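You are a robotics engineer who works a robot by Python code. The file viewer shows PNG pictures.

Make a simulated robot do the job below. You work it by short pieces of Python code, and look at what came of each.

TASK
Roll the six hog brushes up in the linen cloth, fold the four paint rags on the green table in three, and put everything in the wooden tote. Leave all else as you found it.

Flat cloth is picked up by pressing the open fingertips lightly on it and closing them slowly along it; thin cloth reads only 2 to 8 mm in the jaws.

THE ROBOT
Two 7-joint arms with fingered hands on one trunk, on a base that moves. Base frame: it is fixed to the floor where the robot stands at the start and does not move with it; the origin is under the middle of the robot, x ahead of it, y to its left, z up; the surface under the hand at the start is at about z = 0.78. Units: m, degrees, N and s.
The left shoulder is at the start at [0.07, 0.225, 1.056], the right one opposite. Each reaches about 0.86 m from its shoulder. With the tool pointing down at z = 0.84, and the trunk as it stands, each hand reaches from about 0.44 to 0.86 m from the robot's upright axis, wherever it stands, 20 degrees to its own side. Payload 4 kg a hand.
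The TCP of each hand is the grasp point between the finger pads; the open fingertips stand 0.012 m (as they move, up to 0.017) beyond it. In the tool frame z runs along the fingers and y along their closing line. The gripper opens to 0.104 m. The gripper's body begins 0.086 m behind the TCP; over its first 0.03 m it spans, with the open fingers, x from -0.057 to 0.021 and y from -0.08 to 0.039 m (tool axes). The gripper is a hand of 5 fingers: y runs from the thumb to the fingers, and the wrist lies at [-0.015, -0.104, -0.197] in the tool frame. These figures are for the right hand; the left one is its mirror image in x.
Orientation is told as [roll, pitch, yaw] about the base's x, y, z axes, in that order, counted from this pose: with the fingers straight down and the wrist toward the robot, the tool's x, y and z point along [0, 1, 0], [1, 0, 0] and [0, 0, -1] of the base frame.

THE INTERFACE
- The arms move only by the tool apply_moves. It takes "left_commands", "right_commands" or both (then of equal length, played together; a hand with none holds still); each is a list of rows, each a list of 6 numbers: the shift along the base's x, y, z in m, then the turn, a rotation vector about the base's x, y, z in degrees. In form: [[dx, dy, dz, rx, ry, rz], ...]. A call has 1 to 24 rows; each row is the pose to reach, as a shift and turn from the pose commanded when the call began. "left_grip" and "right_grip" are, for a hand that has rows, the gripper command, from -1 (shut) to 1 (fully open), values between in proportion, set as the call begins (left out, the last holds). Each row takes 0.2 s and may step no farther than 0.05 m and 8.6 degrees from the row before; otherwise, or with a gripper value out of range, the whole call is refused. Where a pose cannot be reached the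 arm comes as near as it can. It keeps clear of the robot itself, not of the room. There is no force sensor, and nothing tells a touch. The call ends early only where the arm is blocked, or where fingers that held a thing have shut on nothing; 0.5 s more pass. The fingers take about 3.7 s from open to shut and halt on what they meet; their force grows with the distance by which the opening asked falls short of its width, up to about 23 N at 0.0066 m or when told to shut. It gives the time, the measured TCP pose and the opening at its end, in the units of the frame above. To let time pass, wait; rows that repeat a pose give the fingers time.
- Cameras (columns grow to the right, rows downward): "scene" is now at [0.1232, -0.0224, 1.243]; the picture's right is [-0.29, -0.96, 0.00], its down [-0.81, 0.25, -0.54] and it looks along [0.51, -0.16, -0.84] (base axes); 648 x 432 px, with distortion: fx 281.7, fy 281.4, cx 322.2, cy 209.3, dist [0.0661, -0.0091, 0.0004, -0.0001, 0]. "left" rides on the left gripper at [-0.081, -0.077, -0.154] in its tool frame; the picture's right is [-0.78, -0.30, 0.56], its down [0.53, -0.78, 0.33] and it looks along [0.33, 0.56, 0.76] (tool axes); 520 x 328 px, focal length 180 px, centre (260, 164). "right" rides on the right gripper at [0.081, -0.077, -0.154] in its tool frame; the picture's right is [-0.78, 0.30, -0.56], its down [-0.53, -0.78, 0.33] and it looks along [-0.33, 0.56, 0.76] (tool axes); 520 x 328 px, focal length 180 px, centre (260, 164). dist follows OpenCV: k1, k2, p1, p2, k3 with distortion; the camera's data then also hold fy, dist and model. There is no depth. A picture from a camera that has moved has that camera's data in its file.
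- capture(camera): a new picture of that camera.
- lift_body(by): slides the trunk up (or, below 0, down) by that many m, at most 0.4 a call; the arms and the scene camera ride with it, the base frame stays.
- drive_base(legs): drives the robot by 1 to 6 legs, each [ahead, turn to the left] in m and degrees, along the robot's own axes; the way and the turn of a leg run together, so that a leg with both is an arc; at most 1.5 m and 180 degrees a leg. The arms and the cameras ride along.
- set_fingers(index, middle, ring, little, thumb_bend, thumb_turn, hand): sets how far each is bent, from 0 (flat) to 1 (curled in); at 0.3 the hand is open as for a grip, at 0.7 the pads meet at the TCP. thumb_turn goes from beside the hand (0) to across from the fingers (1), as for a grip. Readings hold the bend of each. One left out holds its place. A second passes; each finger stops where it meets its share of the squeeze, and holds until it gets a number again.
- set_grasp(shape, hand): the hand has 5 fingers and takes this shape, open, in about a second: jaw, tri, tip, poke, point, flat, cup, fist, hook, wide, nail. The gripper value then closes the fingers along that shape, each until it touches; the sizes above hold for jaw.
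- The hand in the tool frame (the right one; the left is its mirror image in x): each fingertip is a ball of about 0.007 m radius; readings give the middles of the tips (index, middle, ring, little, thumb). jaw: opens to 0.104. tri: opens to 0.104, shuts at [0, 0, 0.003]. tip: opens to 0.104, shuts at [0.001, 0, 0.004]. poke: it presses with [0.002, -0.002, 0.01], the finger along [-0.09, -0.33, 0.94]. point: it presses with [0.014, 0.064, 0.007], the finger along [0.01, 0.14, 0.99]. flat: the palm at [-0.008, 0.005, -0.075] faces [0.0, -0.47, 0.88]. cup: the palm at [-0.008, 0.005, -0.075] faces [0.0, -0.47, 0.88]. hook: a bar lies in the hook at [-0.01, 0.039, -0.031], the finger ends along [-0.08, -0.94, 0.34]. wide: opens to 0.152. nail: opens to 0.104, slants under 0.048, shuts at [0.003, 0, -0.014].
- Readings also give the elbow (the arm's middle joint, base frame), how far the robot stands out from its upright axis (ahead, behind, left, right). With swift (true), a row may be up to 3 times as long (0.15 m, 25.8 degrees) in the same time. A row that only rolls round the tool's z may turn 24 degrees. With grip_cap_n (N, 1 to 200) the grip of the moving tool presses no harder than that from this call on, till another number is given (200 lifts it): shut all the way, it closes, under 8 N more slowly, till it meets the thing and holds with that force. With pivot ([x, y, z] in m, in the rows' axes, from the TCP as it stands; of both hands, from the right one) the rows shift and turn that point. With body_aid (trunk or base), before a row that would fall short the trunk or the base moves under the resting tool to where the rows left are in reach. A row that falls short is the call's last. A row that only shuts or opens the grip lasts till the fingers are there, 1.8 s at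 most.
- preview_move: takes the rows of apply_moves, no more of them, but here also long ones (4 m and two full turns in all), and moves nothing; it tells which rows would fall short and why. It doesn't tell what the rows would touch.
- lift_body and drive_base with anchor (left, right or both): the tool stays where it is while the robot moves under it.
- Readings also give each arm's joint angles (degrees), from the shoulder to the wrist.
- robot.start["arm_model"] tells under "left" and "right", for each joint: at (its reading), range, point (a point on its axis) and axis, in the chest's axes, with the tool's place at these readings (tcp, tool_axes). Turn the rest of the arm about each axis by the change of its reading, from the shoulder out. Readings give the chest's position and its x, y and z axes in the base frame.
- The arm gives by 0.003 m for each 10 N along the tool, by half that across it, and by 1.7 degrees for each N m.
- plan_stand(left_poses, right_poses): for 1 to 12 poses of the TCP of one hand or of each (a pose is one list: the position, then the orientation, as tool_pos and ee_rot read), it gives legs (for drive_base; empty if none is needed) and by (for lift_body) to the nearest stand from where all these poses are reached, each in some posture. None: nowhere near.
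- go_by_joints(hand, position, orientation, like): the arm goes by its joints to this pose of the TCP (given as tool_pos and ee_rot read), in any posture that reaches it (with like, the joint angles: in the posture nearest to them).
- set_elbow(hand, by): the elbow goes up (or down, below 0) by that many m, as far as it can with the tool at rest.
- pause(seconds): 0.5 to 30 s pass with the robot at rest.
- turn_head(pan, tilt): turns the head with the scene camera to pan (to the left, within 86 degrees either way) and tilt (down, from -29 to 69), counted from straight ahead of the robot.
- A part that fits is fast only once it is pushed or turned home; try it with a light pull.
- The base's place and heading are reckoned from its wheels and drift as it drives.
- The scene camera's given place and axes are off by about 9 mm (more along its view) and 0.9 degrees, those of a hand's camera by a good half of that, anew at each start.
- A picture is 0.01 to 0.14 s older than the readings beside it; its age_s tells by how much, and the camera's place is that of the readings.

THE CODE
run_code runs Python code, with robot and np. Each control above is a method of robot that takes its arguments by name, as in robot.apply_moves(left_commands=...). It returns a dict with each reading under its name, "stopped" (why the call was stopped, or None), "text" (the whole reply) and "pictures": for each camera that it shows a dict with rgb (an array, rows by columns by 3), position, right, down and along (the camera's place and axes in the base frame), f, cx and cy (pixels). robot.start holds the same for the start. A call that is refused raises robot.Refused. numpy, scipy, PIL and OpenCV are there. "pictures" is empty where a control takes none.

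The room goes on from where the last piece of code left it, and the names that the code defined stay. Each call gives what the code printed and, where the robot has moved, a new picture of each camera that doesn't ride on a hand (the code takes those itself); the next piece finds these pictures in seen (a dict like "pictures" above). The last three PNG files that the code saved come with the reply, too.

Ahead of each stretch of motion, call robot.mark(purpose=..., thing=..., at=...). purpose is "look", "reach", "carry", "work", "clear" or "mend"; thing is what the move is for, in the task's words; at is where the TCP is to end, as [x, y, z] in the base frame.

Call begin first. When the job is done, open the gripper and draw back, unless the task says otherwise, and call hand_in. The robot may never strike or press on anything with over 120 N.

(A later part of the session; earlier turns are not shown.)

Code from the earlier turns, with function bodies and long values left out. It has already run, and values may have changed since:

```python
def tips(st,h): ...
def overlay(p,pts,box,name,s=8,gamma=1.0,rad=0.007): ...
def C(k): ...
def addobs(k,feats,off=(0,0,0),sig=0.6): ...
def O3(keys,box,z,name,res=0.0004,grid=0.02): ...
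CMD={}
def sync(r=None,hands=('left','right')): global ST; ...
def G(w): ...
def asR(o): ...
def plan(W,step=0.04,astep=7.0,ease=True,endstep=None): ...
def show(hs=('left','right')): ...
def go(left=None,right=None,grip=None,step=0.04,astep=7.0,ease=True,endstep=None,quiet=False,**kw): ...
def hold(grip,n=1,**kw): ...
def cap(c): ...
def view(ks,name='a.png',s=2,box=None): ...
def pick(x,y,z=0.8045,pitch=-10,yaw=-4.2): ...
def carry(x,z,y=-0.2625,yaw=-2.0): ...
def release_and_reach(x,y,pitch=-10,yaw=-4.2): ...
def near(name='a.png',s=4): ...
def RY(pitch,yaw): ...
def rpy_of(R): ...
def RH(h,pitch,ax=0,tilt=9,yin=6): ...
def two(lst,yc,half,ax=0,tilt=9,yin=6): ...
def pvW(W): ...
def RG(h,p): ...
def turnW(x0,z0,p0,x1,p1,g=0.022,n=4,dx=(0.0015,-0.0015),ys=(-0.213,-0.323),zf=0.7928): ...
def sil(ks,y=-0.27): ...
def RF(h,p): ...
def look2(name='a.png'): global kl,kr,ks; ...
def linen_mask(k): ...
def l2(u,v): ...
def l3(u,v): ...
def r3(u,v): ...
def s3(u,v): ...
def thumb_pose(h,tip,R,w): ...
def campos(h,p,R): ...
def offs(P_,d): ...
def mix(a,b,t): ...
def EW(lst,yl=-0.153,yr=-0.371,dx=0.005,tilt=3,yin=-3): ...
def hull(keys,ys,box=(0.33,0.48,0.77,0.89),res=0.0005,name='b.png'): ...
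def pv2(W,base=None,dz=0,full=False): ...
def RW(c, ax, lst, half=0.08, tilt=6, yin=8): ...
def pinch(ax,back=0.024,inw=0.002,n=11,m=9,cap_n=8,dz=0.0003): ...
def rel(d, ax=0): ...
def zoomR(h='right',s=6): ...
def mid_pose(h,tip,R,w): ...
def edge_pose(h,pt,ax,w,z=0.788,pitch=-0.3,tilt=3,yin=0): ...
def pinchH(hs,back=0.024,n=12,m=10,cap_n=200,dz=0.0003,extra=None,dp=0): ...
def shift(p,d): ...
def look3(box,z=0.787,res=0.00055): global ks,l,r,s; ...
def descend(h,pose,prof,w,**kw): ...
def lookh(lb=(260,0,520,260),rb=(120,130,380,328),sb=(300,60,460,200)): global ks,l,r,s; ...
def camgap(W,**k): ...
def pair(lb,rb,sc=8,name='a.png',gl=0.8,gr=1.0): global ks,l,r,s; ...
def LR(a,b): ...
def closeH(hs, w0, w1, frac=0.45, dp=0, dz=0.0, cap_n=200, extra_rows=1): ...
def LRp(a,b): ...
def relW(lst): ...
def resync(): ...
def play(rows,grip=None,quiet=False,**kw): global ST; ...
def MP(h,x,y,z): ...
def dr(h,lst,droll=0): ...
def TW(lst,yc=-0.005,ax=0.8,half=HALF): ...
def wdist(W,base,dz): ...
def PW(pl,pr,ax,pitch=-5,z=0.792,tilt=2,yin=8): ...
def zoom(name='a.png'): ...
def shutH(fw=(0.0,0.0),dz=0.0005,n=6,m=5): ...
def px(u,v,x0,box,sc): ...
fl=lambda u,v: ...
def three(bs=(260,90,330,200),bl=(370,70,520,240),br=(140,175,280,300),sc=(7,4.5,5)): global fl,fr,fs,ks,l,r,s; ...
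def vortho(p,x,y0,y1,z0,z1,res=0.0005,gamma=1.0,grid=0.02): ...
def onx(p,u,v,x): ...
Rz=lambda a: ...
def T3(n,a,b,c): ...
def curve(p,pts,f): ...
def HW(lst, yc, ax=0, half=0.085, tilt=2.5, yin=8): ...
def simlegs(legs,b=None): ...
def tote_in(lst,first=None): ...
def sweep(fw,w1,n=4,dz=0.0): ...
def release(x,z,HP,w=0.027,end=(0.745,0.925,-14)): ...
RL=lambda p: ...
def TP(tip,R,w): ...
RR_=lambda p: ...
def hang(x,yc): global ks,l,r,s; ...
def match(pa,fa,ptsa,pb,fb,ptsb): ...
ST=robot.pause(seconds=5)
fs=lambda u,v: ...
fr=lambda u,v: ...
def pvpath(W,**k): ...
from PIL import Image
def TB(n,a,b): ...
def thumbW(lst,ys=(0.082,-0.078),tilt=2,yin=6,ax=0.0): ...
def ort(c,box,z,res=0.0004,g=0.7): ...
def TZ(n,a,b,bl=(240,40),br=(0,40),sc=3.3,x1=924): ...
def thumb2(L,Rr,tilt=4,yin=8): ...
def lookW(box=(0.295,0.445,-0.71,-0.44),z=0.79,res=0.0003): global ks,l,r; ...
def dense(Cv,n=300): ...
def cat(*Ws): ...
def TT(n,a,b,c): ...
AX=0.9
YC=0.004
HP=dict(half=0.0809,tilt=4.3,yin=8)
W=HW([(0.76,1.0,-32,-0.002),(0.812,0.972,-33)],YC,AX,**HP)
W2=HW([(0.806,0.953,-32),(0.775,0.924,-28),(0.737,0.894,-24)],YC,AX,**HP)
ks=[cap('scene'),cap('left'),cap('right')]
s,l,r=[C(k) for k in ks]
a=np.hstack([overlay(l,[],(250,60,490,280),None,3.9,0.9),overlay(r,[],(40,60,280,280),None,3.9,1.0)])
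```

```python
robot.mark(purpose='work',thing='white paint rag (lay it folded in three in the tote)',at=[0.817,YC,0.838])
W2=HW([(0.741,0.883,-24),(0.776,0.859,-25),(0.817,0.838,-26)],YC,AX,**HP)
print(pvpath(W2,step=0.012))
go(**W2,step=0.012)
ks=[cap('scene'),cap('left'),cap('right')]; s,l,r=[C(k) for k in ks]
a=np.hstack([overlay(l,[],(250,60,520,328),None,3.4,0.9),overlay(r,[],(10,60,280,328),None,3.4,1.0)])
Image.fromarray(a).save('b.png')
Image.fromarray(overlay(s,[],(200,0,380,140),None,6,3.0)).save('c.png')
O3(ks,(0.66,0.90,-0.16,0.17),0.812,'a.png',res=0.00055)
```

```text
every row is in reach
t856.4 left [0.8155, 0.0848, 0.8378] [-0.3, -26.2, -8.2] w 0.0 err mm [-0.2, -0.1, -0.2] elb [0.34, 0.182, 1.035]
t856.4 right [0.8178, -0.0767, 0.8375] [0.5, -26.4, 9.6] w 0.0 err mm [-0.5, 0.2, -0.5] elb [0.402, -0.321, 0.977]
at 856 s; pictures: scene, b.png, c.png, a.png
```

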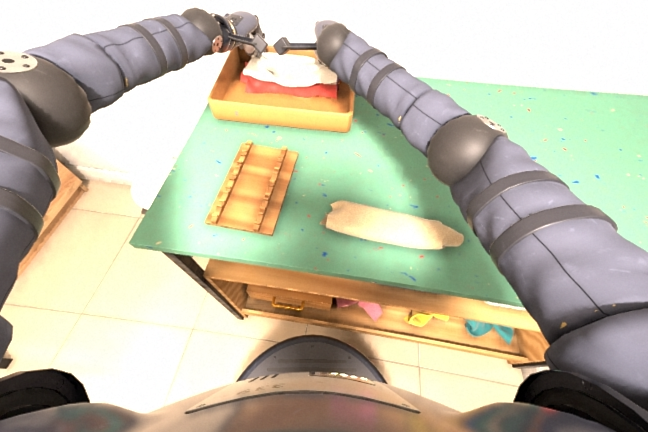

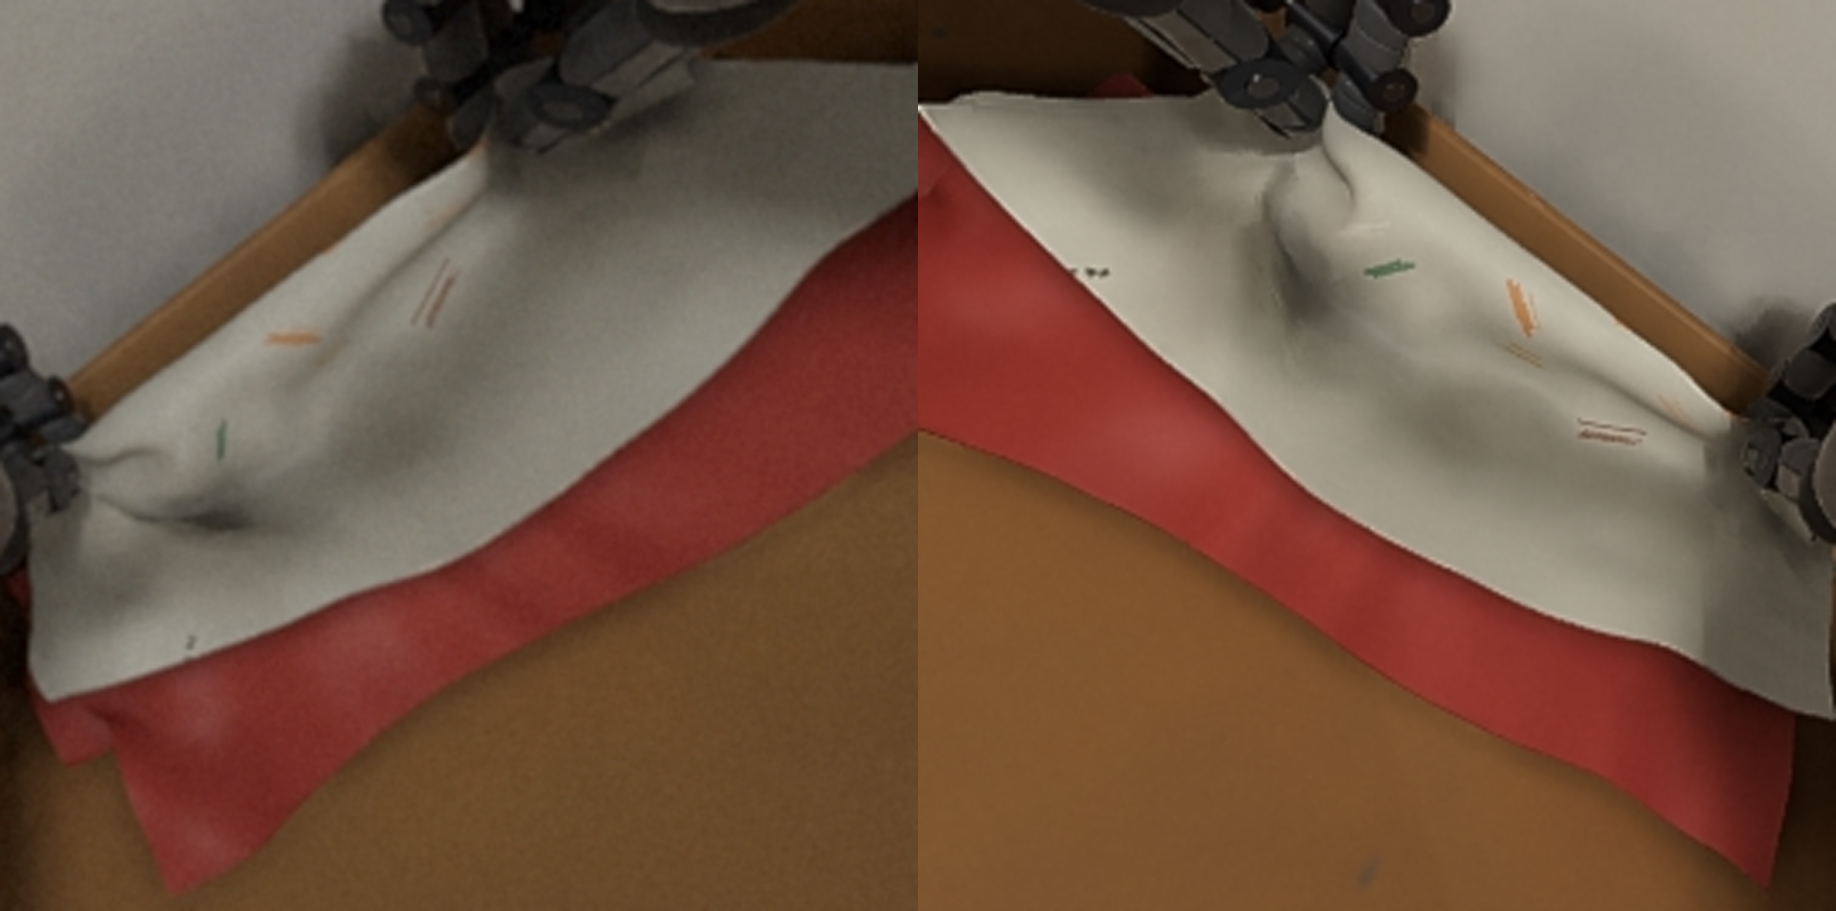

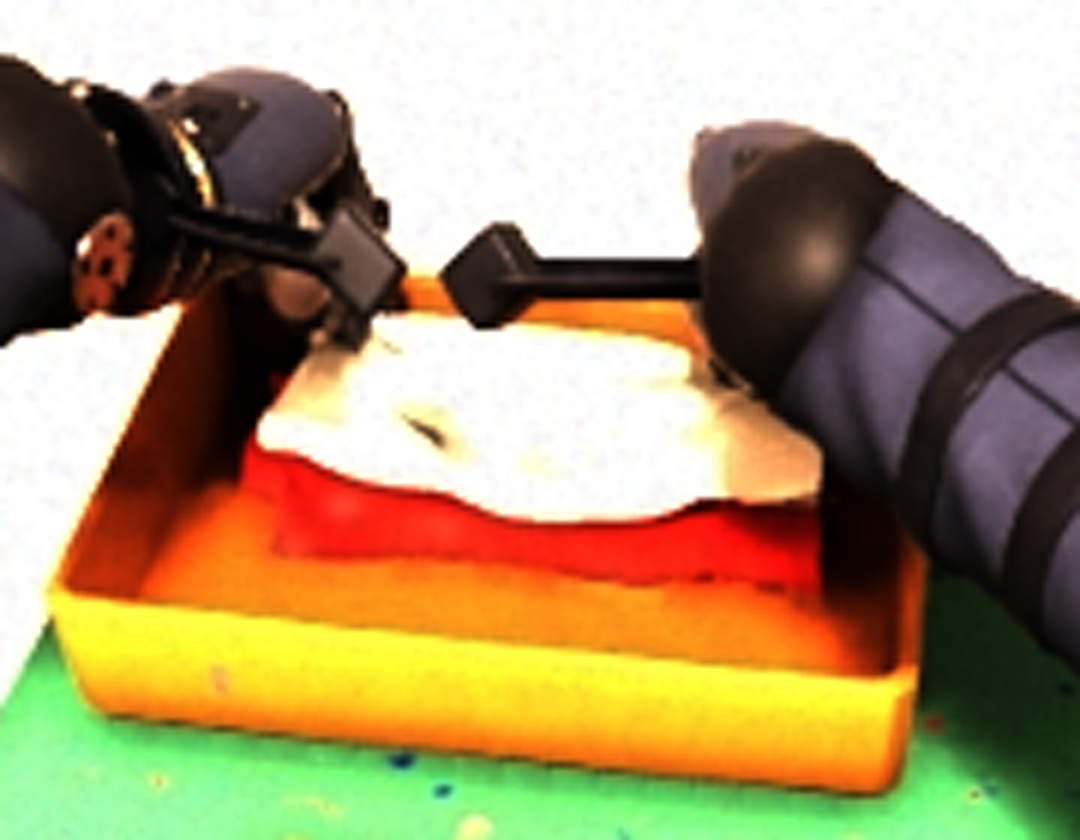

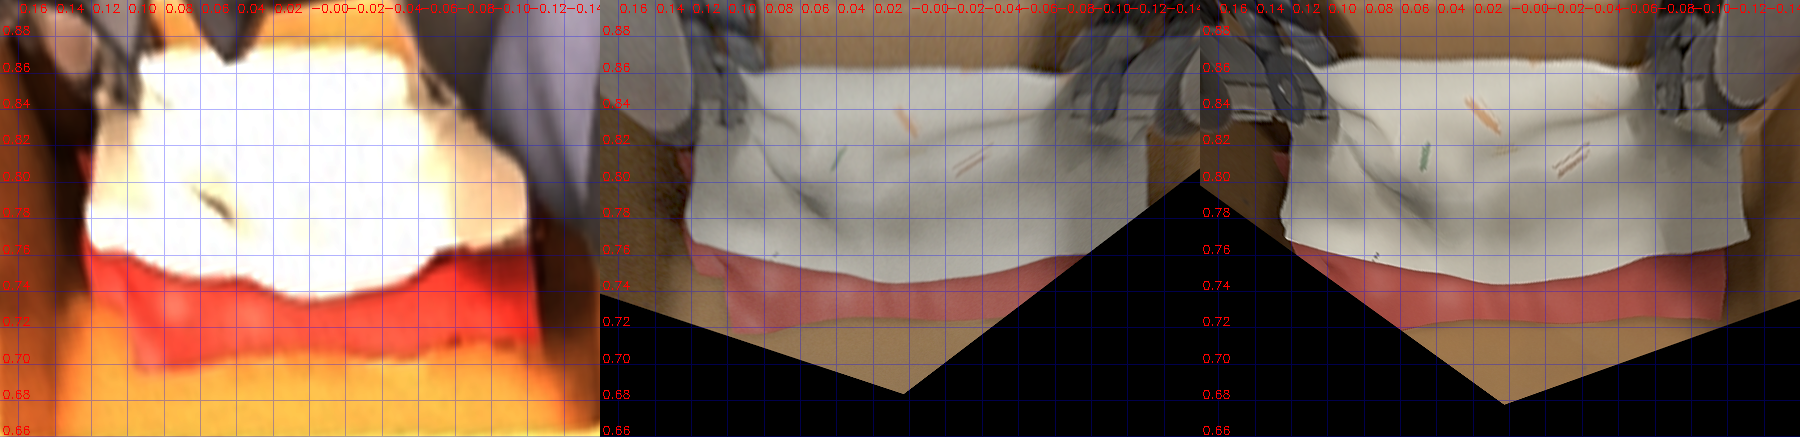

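```python
robot.mark(purpose='clear',thing='white paint rag',at=[0.745,YC,0.93])
release(0.817,0.838,HP,w=0.027,end=(0.745,0.935,-12))
look3((0.68,0.88,-0.15,0.17),0.818,0.00055)
a=np.hstack([overlay(l,[],(250,100,480,300),None,4.0,0.9),overlay(r,[],(40,100,270,300),None,4.0,1.0)])
Image.fromarray(a).save('b.png')
Image.fromarray(overlay(s,[],(200,20,380,140),None,7,3.0)).save('c.png')
```

```text
t859.4 left [0.7437, 0.0855, 0.9353] [-2.8, -12.5, -7.1] w 0.0286 err mm [-0.0, 0.6, 0.3] elb [0.311, 0.234, 1.115]
t859.4 right [0.7456, -0.0772, 0.9354] [2.6, -12.5, 9.2] w 0.0278 err mm [-0.7, -0.3, 0.4] elb [0.416, -0.355, 1.022]
at 859 s; pictures: scene, a.png, b.png, c.png
```

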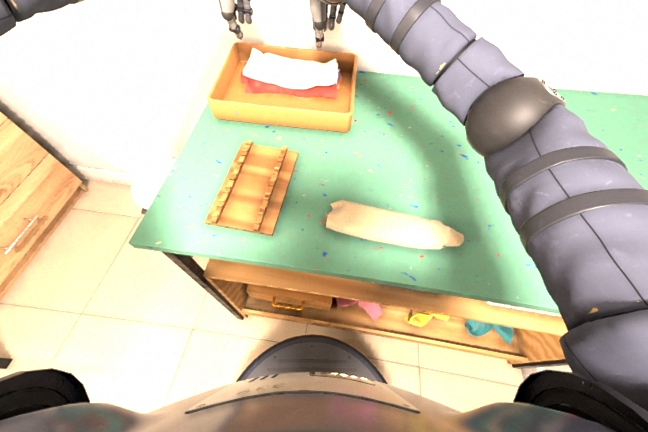

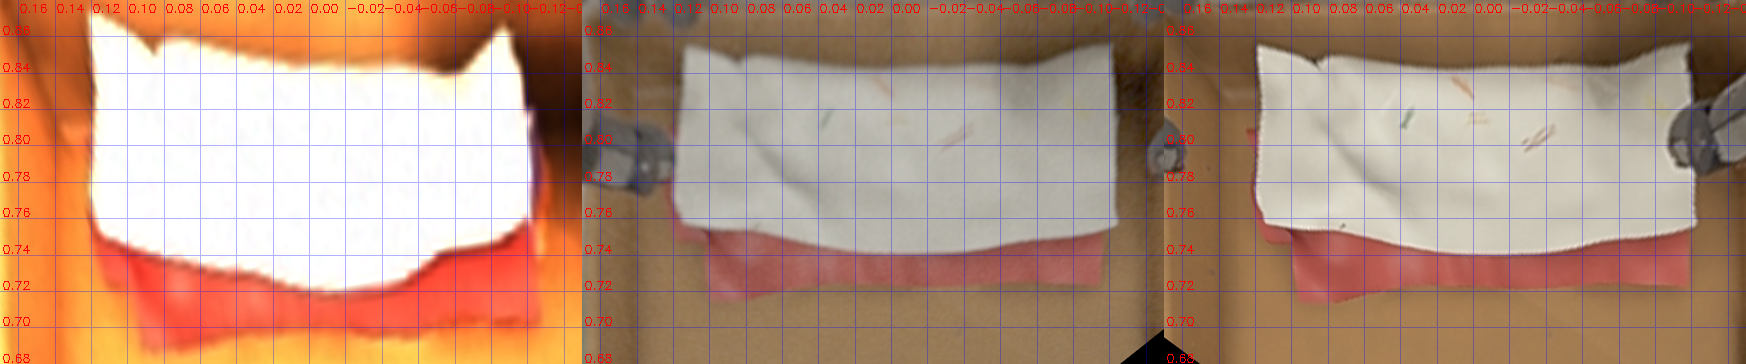

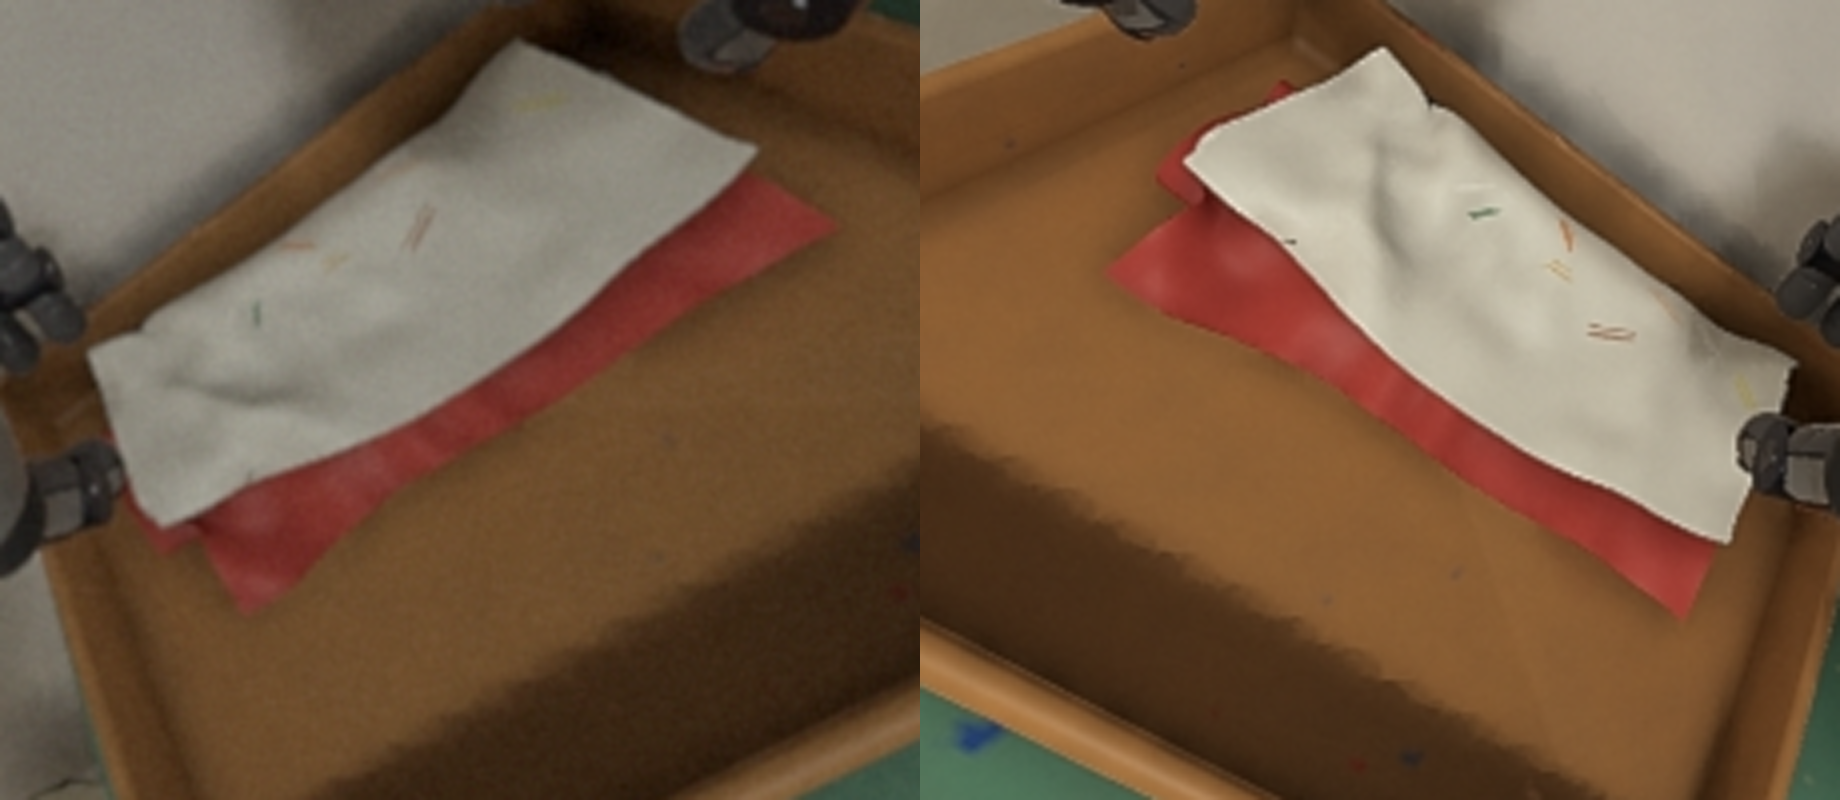

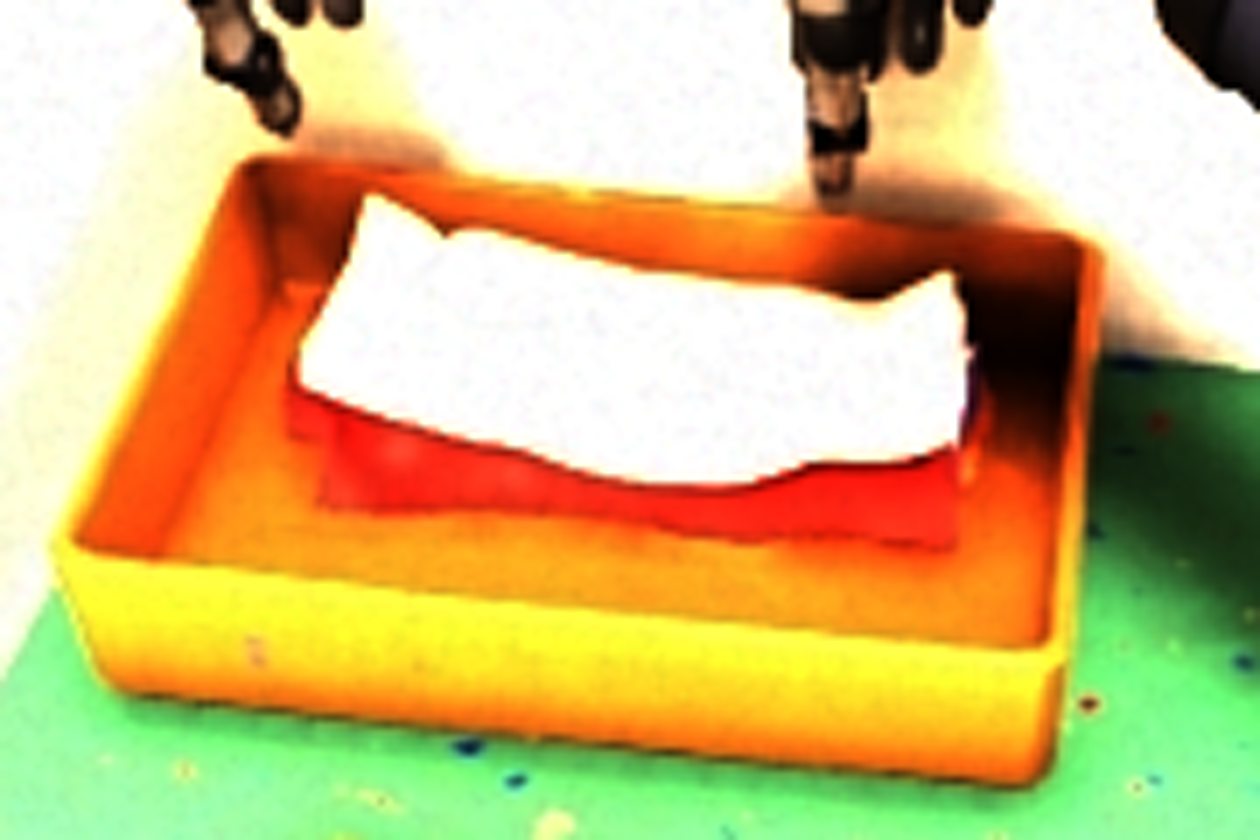

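```python
Image.fromarray(ort(s,(0.31,0.45,-0.42,-0.10),0.798,0.0003,2.5)).save('a.png')
bx_,by_,bh_=ST['robot x, y, heading']
Wp=EW([(0.40,0.88,0),(0.378,0.83,0),(0.378,0.792,0),(0.385,0.83,0),(0.41,0.88,-3)])
Wt=HW([(0.62,0.91,-8),(0.72,0.88,-8),(0.725,0.835,-8),(0.695,0.798,-6),(0.695,0.90,-6)],-0.004,0.9,half=0.103,tilt=-1,yin=8)
def endpose(legs):
    x,y,h=bx_,by_,bh_
    for d,t in legs:
        n=20
        for i in range(n):
            h+=t/n/2; x+=d/n*np.cos(np.radians(h)); y+=d/n*np.sin(np.radians(h)); h+=t/n/2
    return (round(x,4),round(y,4),round(h,1))
for leg in ([0,-17],[-0.02,-15],[-0.03,-13],[-0.04,-12],[-0.05,-9],[-0.06,-7]):
    b=endpose([leg]); print(leg,b); print('   pick ',pv2(Wp,b)[:120],np.round(wdist(Wp,b,0),2).min(1)); print('   place',pv2(Wt,b)[:120],np.round(wdist(Wt,b,0),2).max(1))
```

```text
[0, -17] (np.float64(-0.0107), np.float64(-0.1714), -9.8)
   pick  every row is in reach [0.3  0.31]
   place right hand would fall short: row 3 (row 3: the arm would meet the robot's body; short by 0.041 m and 0.0 degrees; anothe [0.55 0.67]
[-0.02, -15] (np.float64(-0.0306), np.float64(-0.1713), -7.8)
   pick  every row is in reach [0.32 0.32]
   place right hand would fall short: row 2, 3 (row 2: joint 2 at its end (1 is at the shoulder); short by 0.009 m and 0.0 degree [0.57 0.68]
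[-0.03, -13] (np.float64(-0.0406), np.float64(-0.1718), -5.8)
   pick  every row is in reach [0.34 0.32]
   place right hand would fall short: row 2, 3 (row 2: the arm is stretched; short by 0.007 m and 0.0 degrees; another posture of [0.59 0.68]
[-0.04, -12] (np.float64(-0.0506), np.float64(-0.1722), -4.8)
   pick  every row is in reach [0.35 0.32]
   place right hand would fall short: row 2, 3 (row 2: the arm is stretched; short by 0.012 m and 0.0 degrees; another posture of [0.6  0.69]
[-0.05, -9] (np.float64(-0.0606), np.float64(-0.1738), -1.8)
   pick  every row is in reach [0.37 0.32]
   place right hand would fall short: row 2, 3 (row 2: the arm is stretched; short by 0.007 m and 0.0 degrees; another posture of [0.62 0.69]
[-0.06, -7] (np.float64(-0.0705), np.float64(-0.1753), 0.2)
   pick  every row is in reach [0.38 0.32]
   place right hand would fall short: row 2, 3 (row 2: the arm is stretched; short by 0.007 m and 0.0 degrees; another posture of [0.64 0.69]
at 859 s; pictures: scene, a.png
```

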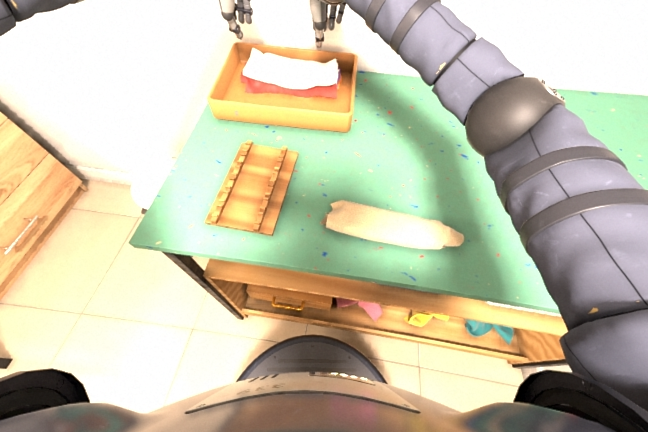

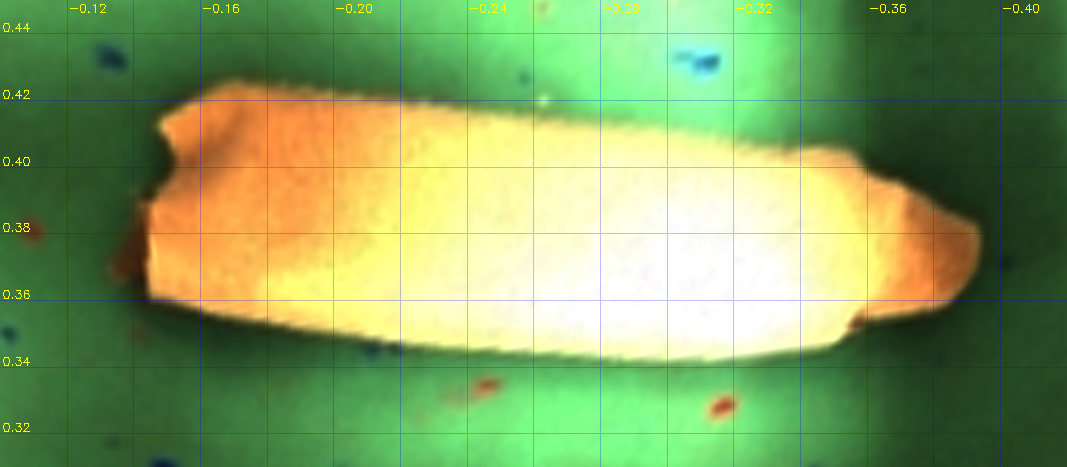

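```python
robot.mark(purpose='reach',thing='linen roll with the six hog brushes',at=[0.38,-0.262,0.86])
r_=robot.drive_base(legs=[[-0.03,-15.5]]); sync(r_); print(r_['stopped'],r_['robot x, y, heading']); show()
pl,pr=CMD['left'][0],CMD['right'][0]; mid=(pl+pr)/2
W=cat(HW([(0.56,0.915,-7,-0.24)],0,-8,half=0.098,tilt=3.5,yin=3),EW([(0.385,0.862,0)]))
print(camgap(W).min(1),pvpath(W))
```

```text
None [-0.0379, -0.1665, -8.2]
t861.2 left [0.7553, -0.1218, 0.9346] [-2.6, -12.4, -22.9] w 0.0286 err mm [0.0, 0.0, 0.0] elb [0.377, 0.134, 1.118]
t861.2 right [0.7148, -0.2784, 0.9348] [2.6, -12.4, -6.2] w 0.0278 err mm [0.0, 0.0, 0.0] elb [0.323, -0.459, 1.022]
[0.05  0.167] every row is in reach
at 861 s; pictures: scene
```

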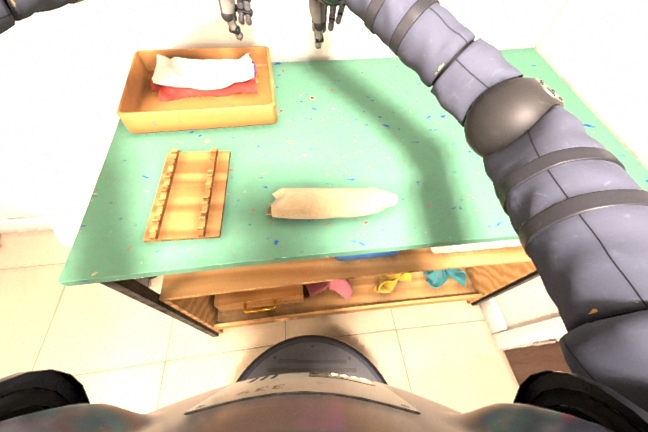

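```python
k0=cap('scene'); s0=C(k0)
go(**W,step=0.04,grip={'left':G(0.082),'right':G(0.07)})
ks=[cap('scene'),cap('left'),cap('right')]; s,l,r=[C(k) for k in ks]
bx=(0.32,0.44,-0.42,-0.11)
Image.fromarray(np.vstack([np.hstack([ort(s0,bx,0.795,0.00035,2.2),ort(s,bx,0.795,0.00035,2.2)]),np.hstack([ort(l,bx,0.795,0.00035,0.8),ort(r,bx,0.795,0.00035,0.9)])])).save('a.png')
view(ks[1:],'b.png',1.7)
```

```text
t863.9 left [0.3898, -0.1537, 0.8621] [-2.9, -0.1, 3.2] w 0.0818 err mm [-0.2, -0.7, 0.1] elb [0.362, 0.148, 1.163]
t863.9 right [0.379, -0.3721, 0.8622] [3.3, 0.0, -2.9] w 0.0701 err mm [-1.0, -1.1, 0.2] elb [0.167, -0.664, 0.951]
at 864 s; pictures: scene, a.png, b.png
```

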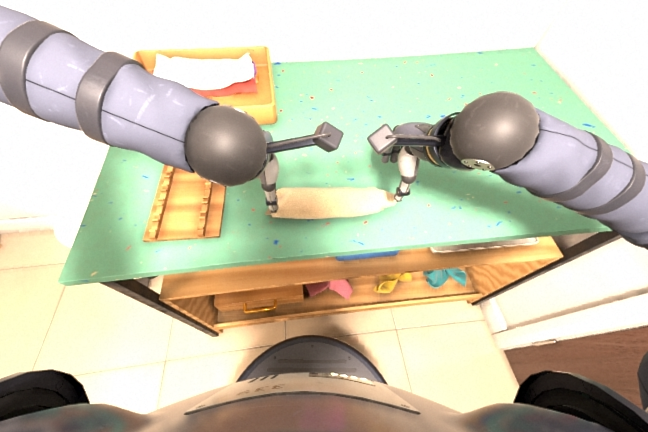

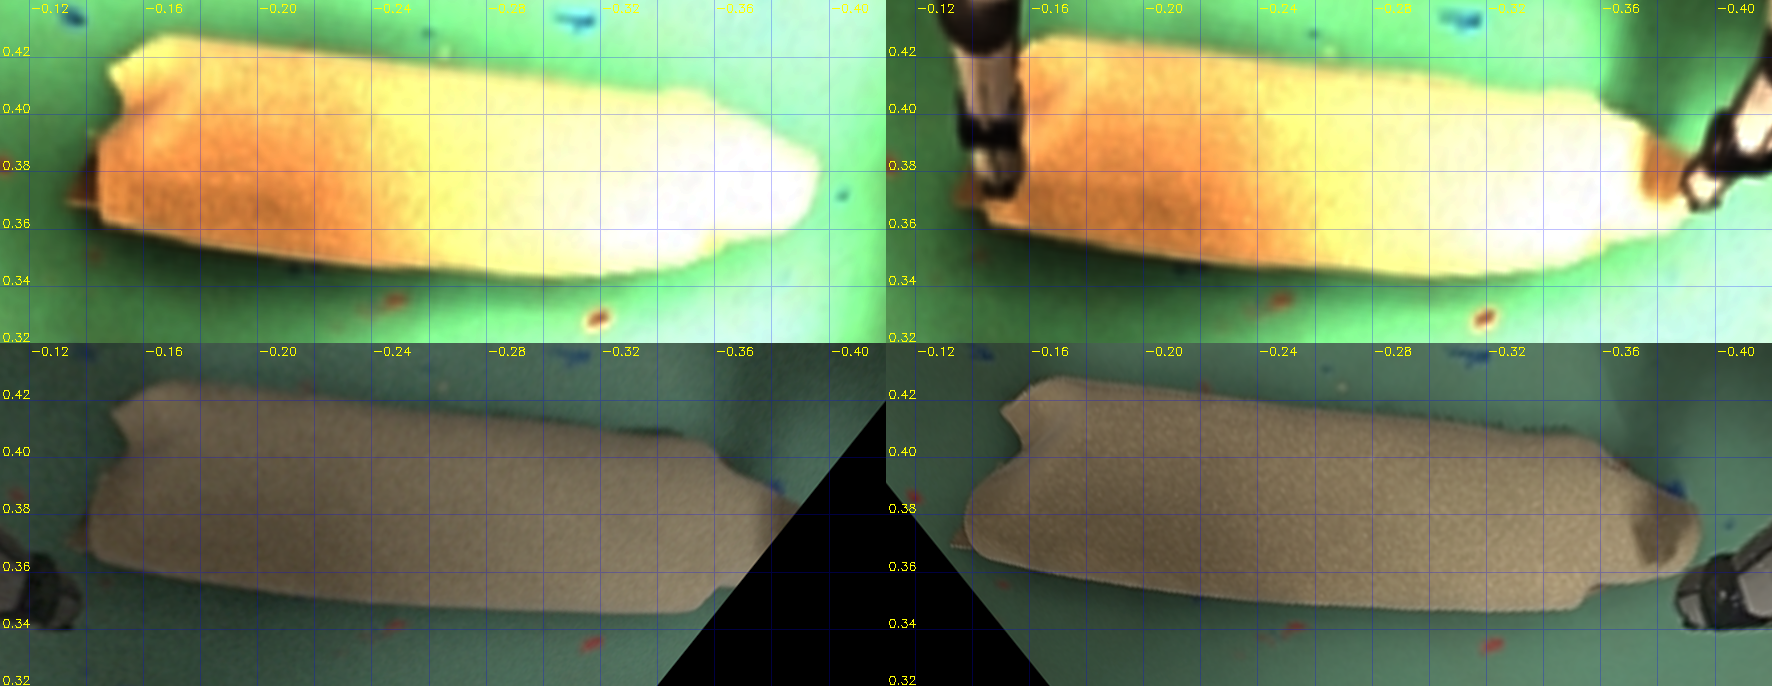

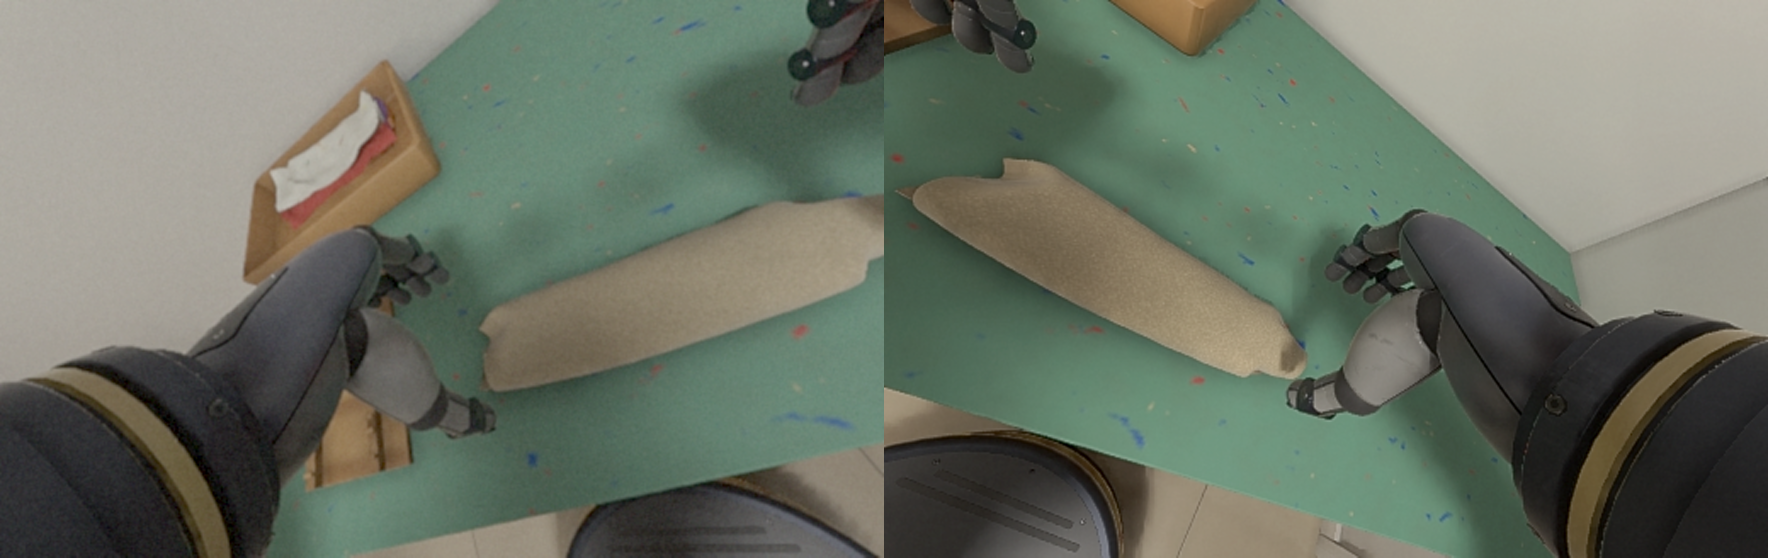

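```python
for h in ('left','right'): print(h,ST[h+'_fingertips'])
W={'left':[(np.array([0.3905,-0.154,0.7925]),RH('left',0.5,-1.5,3,-3))],'right':[(np.array([0.3765,-0.370,0.7925]),RH('right',0.5,-1.5,3,-3))]}
print(pvpath(W))
go(**W,step=0.016,endstep=0.003)
for h in ('left','right'): print(h,tips(ST,h).round(4).tolist())
ks=[cap('scene'),cap('left'),cap('right')]; s,l,r=[C(k) for k in ks]
view(ks[1:],'b.png',1.7); Image.fromarray(overlay(s,[],(230,130,450,250),None,6,2.0)).save('c.png')
```

```text
left [[-0.0051, 0.0481, 0.004], [0.0114, 0.0464, 0.0039], [0.0271, 0.0479, -0.0005], [0.0436, 0.0485, -0.0156], [0.0001, -0.0495, 0.0032]]
right [[0.006, 0.0418, 0.0038], [-0.0103, 0.0424, 0.004], [-0.0282, 0.0422, 0.0012], [-0.0433, 0.0443, -0.0127], [0.0, -0.0421, 0.0029]]
every row is in reach
t865.7 left [0.39, -0.1541, 0.7933] [-2.7, 0.5, 1.6] w 0.0818 err mm [-0.5, -0.1, 0.8] elb [0.377, 0.136, 1.119]
t865.7 right [0.3763, -0.3709, 0.7931] [2.7, 0.3, -4.4] w 0.0698 err mm [-0.2, -0.9, 0.6] elb [0.145, -0.662, 0.921]
left [[0.4382, -0.158, 0.7891], [0.436, -0.1416, 0.7885], [0.4371, -0.1257, 0.7921], [0.4374, -0.1085, 0.8064], [0.3405, -0.1555, 0.7905]]
right [[0.4184, -0.368, 0.7894], [0.4178, -0.3842, 0.7884], [0.4162, -0.4022, 0.7904], [0.4171, -0.4175, 0.8045], [0.3343, -0.3675, 0.7904]]
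at 866 s; pictures: scene, b.png, c.png
```

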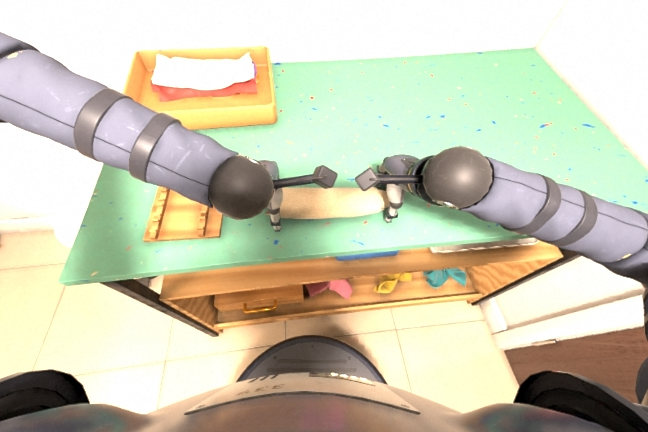

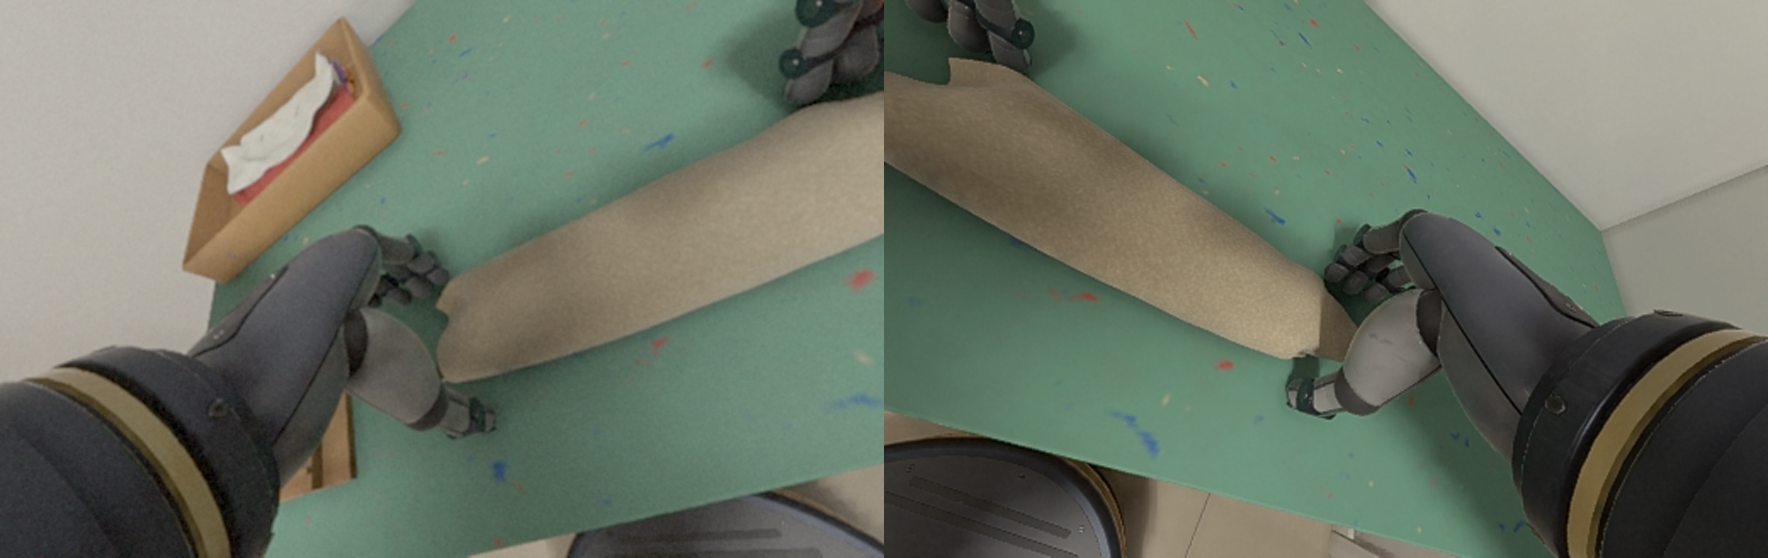

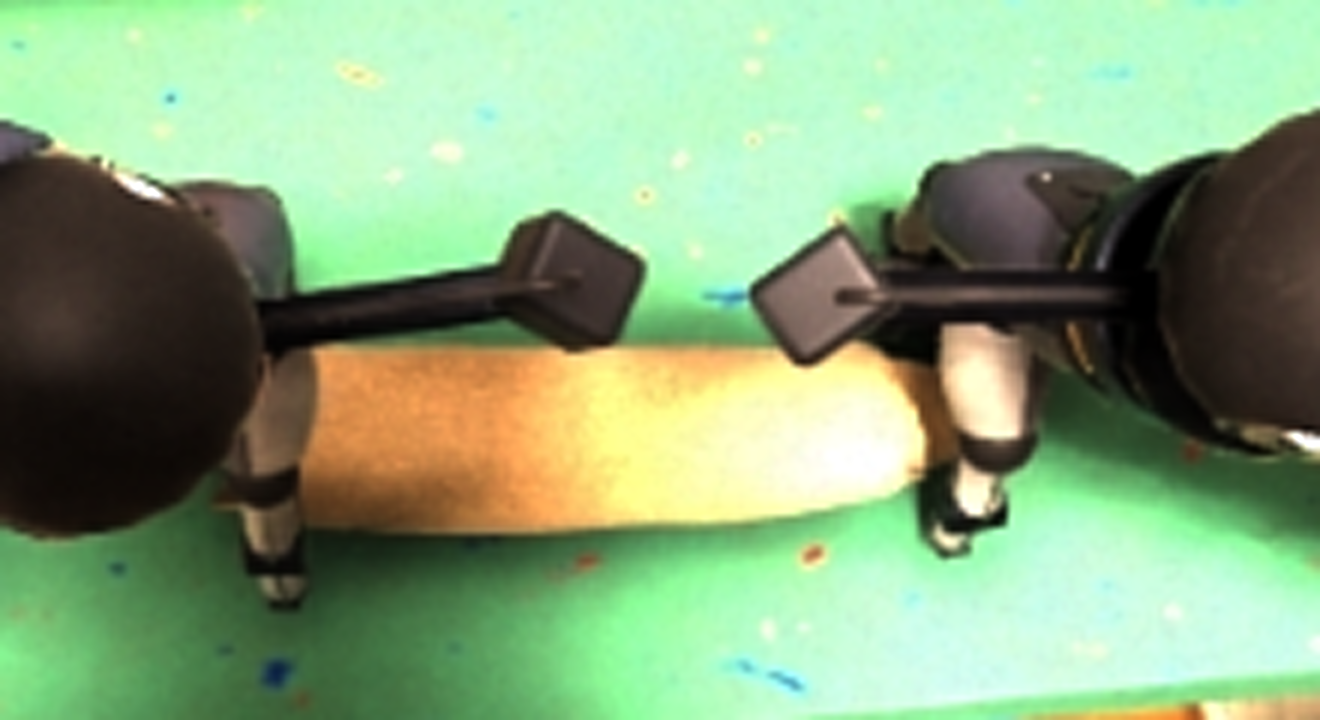

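```python
n=14
rows={'left':np.c_[np.zeros(n),-0.003*np.minimum(1,np.arange(1,n+1)/2),np.zeros((n,4))],'right':np.zeros((n,6))}
play(rows,{'left':-1,'right':-1},grip_cap_n=4)
for h in ('left','right'): print(h,ST[h+'_fingertips'])
ks=[cap('scene'),cap('left'),cap('right')]; s,l,r=[C(k) for k in ks]
view(ks[1:],'b.png',1.7); Image.fromarray(overlay(s,[],(230,130,450,250),None,6,2.0)).save('c.png')
```

```text
t868.9 left [0.3899, -0.1574, 0.7937] [-2.7, 0.5, 1.6] w 0.003 err mm [-0.6, -0.4, 1.2] elb [0.378, 0.132, 1.118]
t868.9 right [0.3763, -0.3706, 0.7941] [3.2, 0.7, -4.3] w 0.0027 err mm [-0.2, -0.6, 1.6] elb [0.144, -0.663, 0.922]
left [[-0.006, 0.0089, 0.0044], [0.0117, 0.0039, 0.0038], [0.0267, 0.0019, -0.0002], [0.0429, 0.0016, -0.0119], [0.0014, -0.017, 0.0036]]
right [[0.0062, 0.0197, 0.0041], [-0.0119, 0.0047, 0.0052], [-0.0285, 0.0015, 0.0002], [-0.042, 0.0046, -0.0114], [-0.0003, -0.0102, 0.0041]]
at 869 s; pictures: scene, b.png, c.png
```

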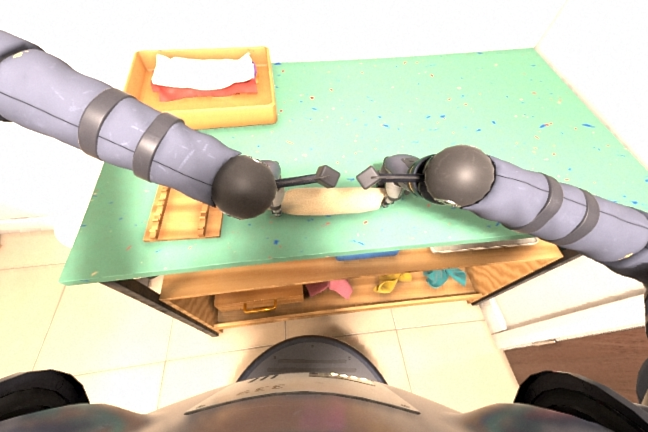

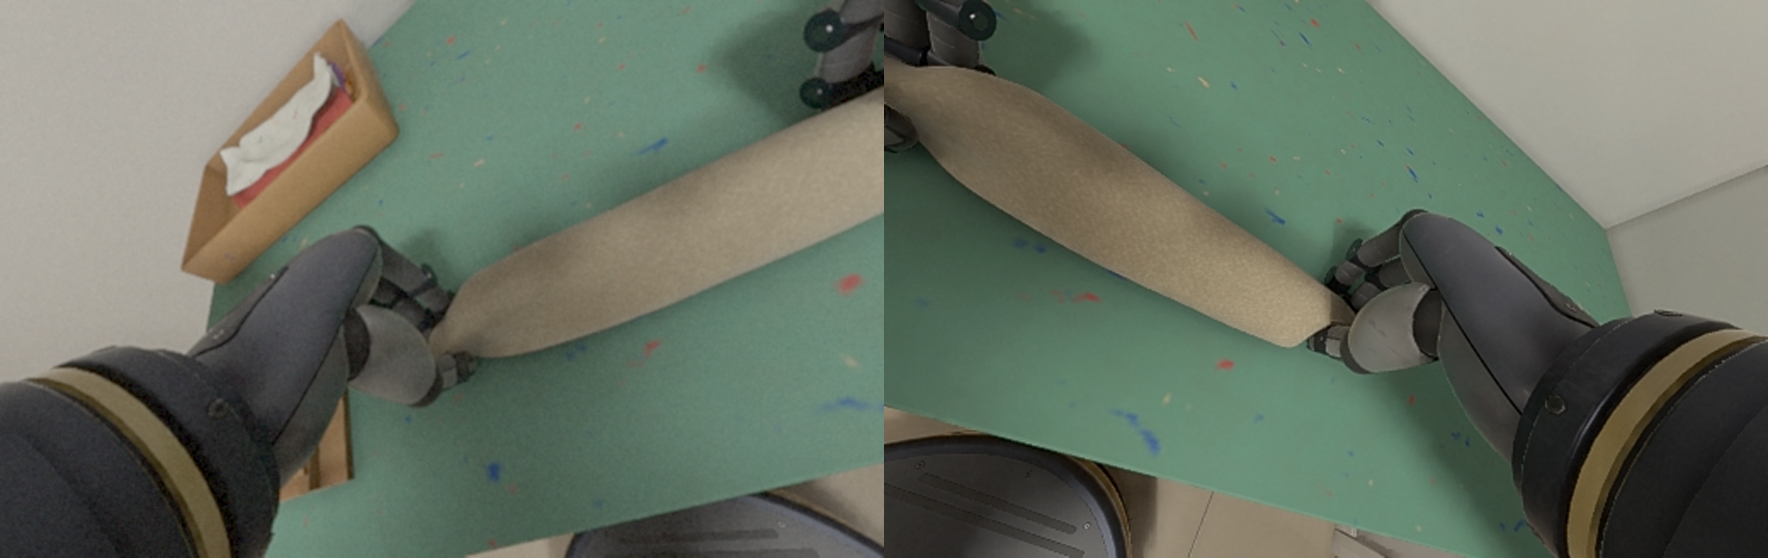

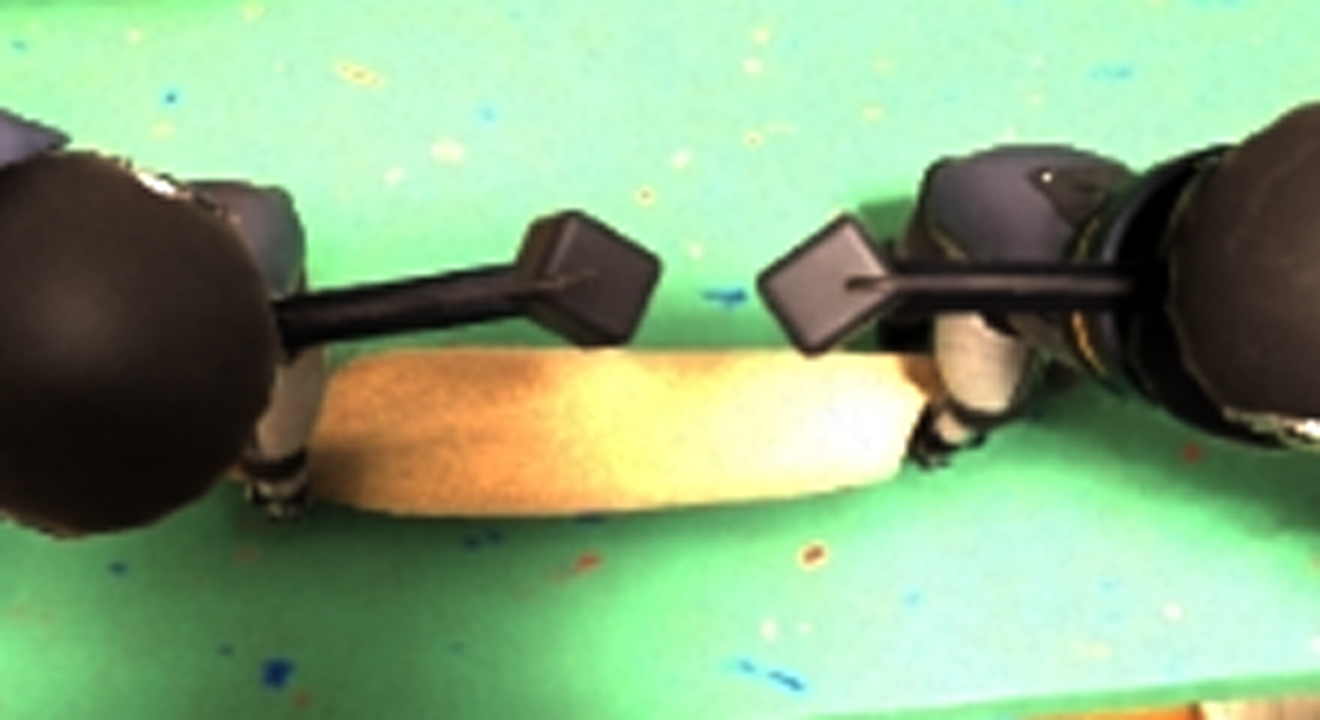

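```python
robot.mark(purpose='carry',thing='linen roll with the six hog brushes',at=[0.39,-0.263,0.835])
W={}
for h,sg in (('left',-1),('right',1)):
    p,R=CMD[h]; W[h]=[(p+[0,0.0005*sg,0.012],R),(p+[0.006,0.0015*sg,0.042],R)]
print(pvpath(W))
go(**W,step=0.007)
for h in ('left','right'): print(h,ST[h+'_fingertips'])
ks=[cap('scene'),cap('left'),cap('right')]; s,l,r=[C(k) for k in ks]
view(ks[1:],'b.png',1.7); Image.fromarray(overlay(s,[],(230,130,450,250),None,6,2.0)).save('c.png')
```

```text
every row is in reach
t871.3 left [0.3958, -0.1588, 0.8349] [-2.7, 0.6, 1.5] w 0.0013 err mm [-0.7, -0.3, 0.4] elb [0.369, 0.141, 1.148]
t871.3 right [0.3816, -0.3691, 0.8348] [3.2, 0.7, -4.4] w 0.0018 err mm [-0.9, -0.6, 0.3] elb [0.163, -0.659, 0.936]
left [[-0.0066, 0.0063, 0.0041], [0.0108, 0.0043, 0.0038], [0.0271, 0.0002, -0.0001], [0.0429, 0.0016, -0.0119], [-0.0005, -0.0121, 0.003]]
right [[0.0058, 0.0166, 0.003], [-0.0116, 0.0052, 0.0045], [-0.0273, 0.0065, -0.0008], [-0.0421, 0.0071, -0.0119], [0.0004, -0.0059, 0.0031]]
at 872 s; pictures: scene, b.png, c.png
```

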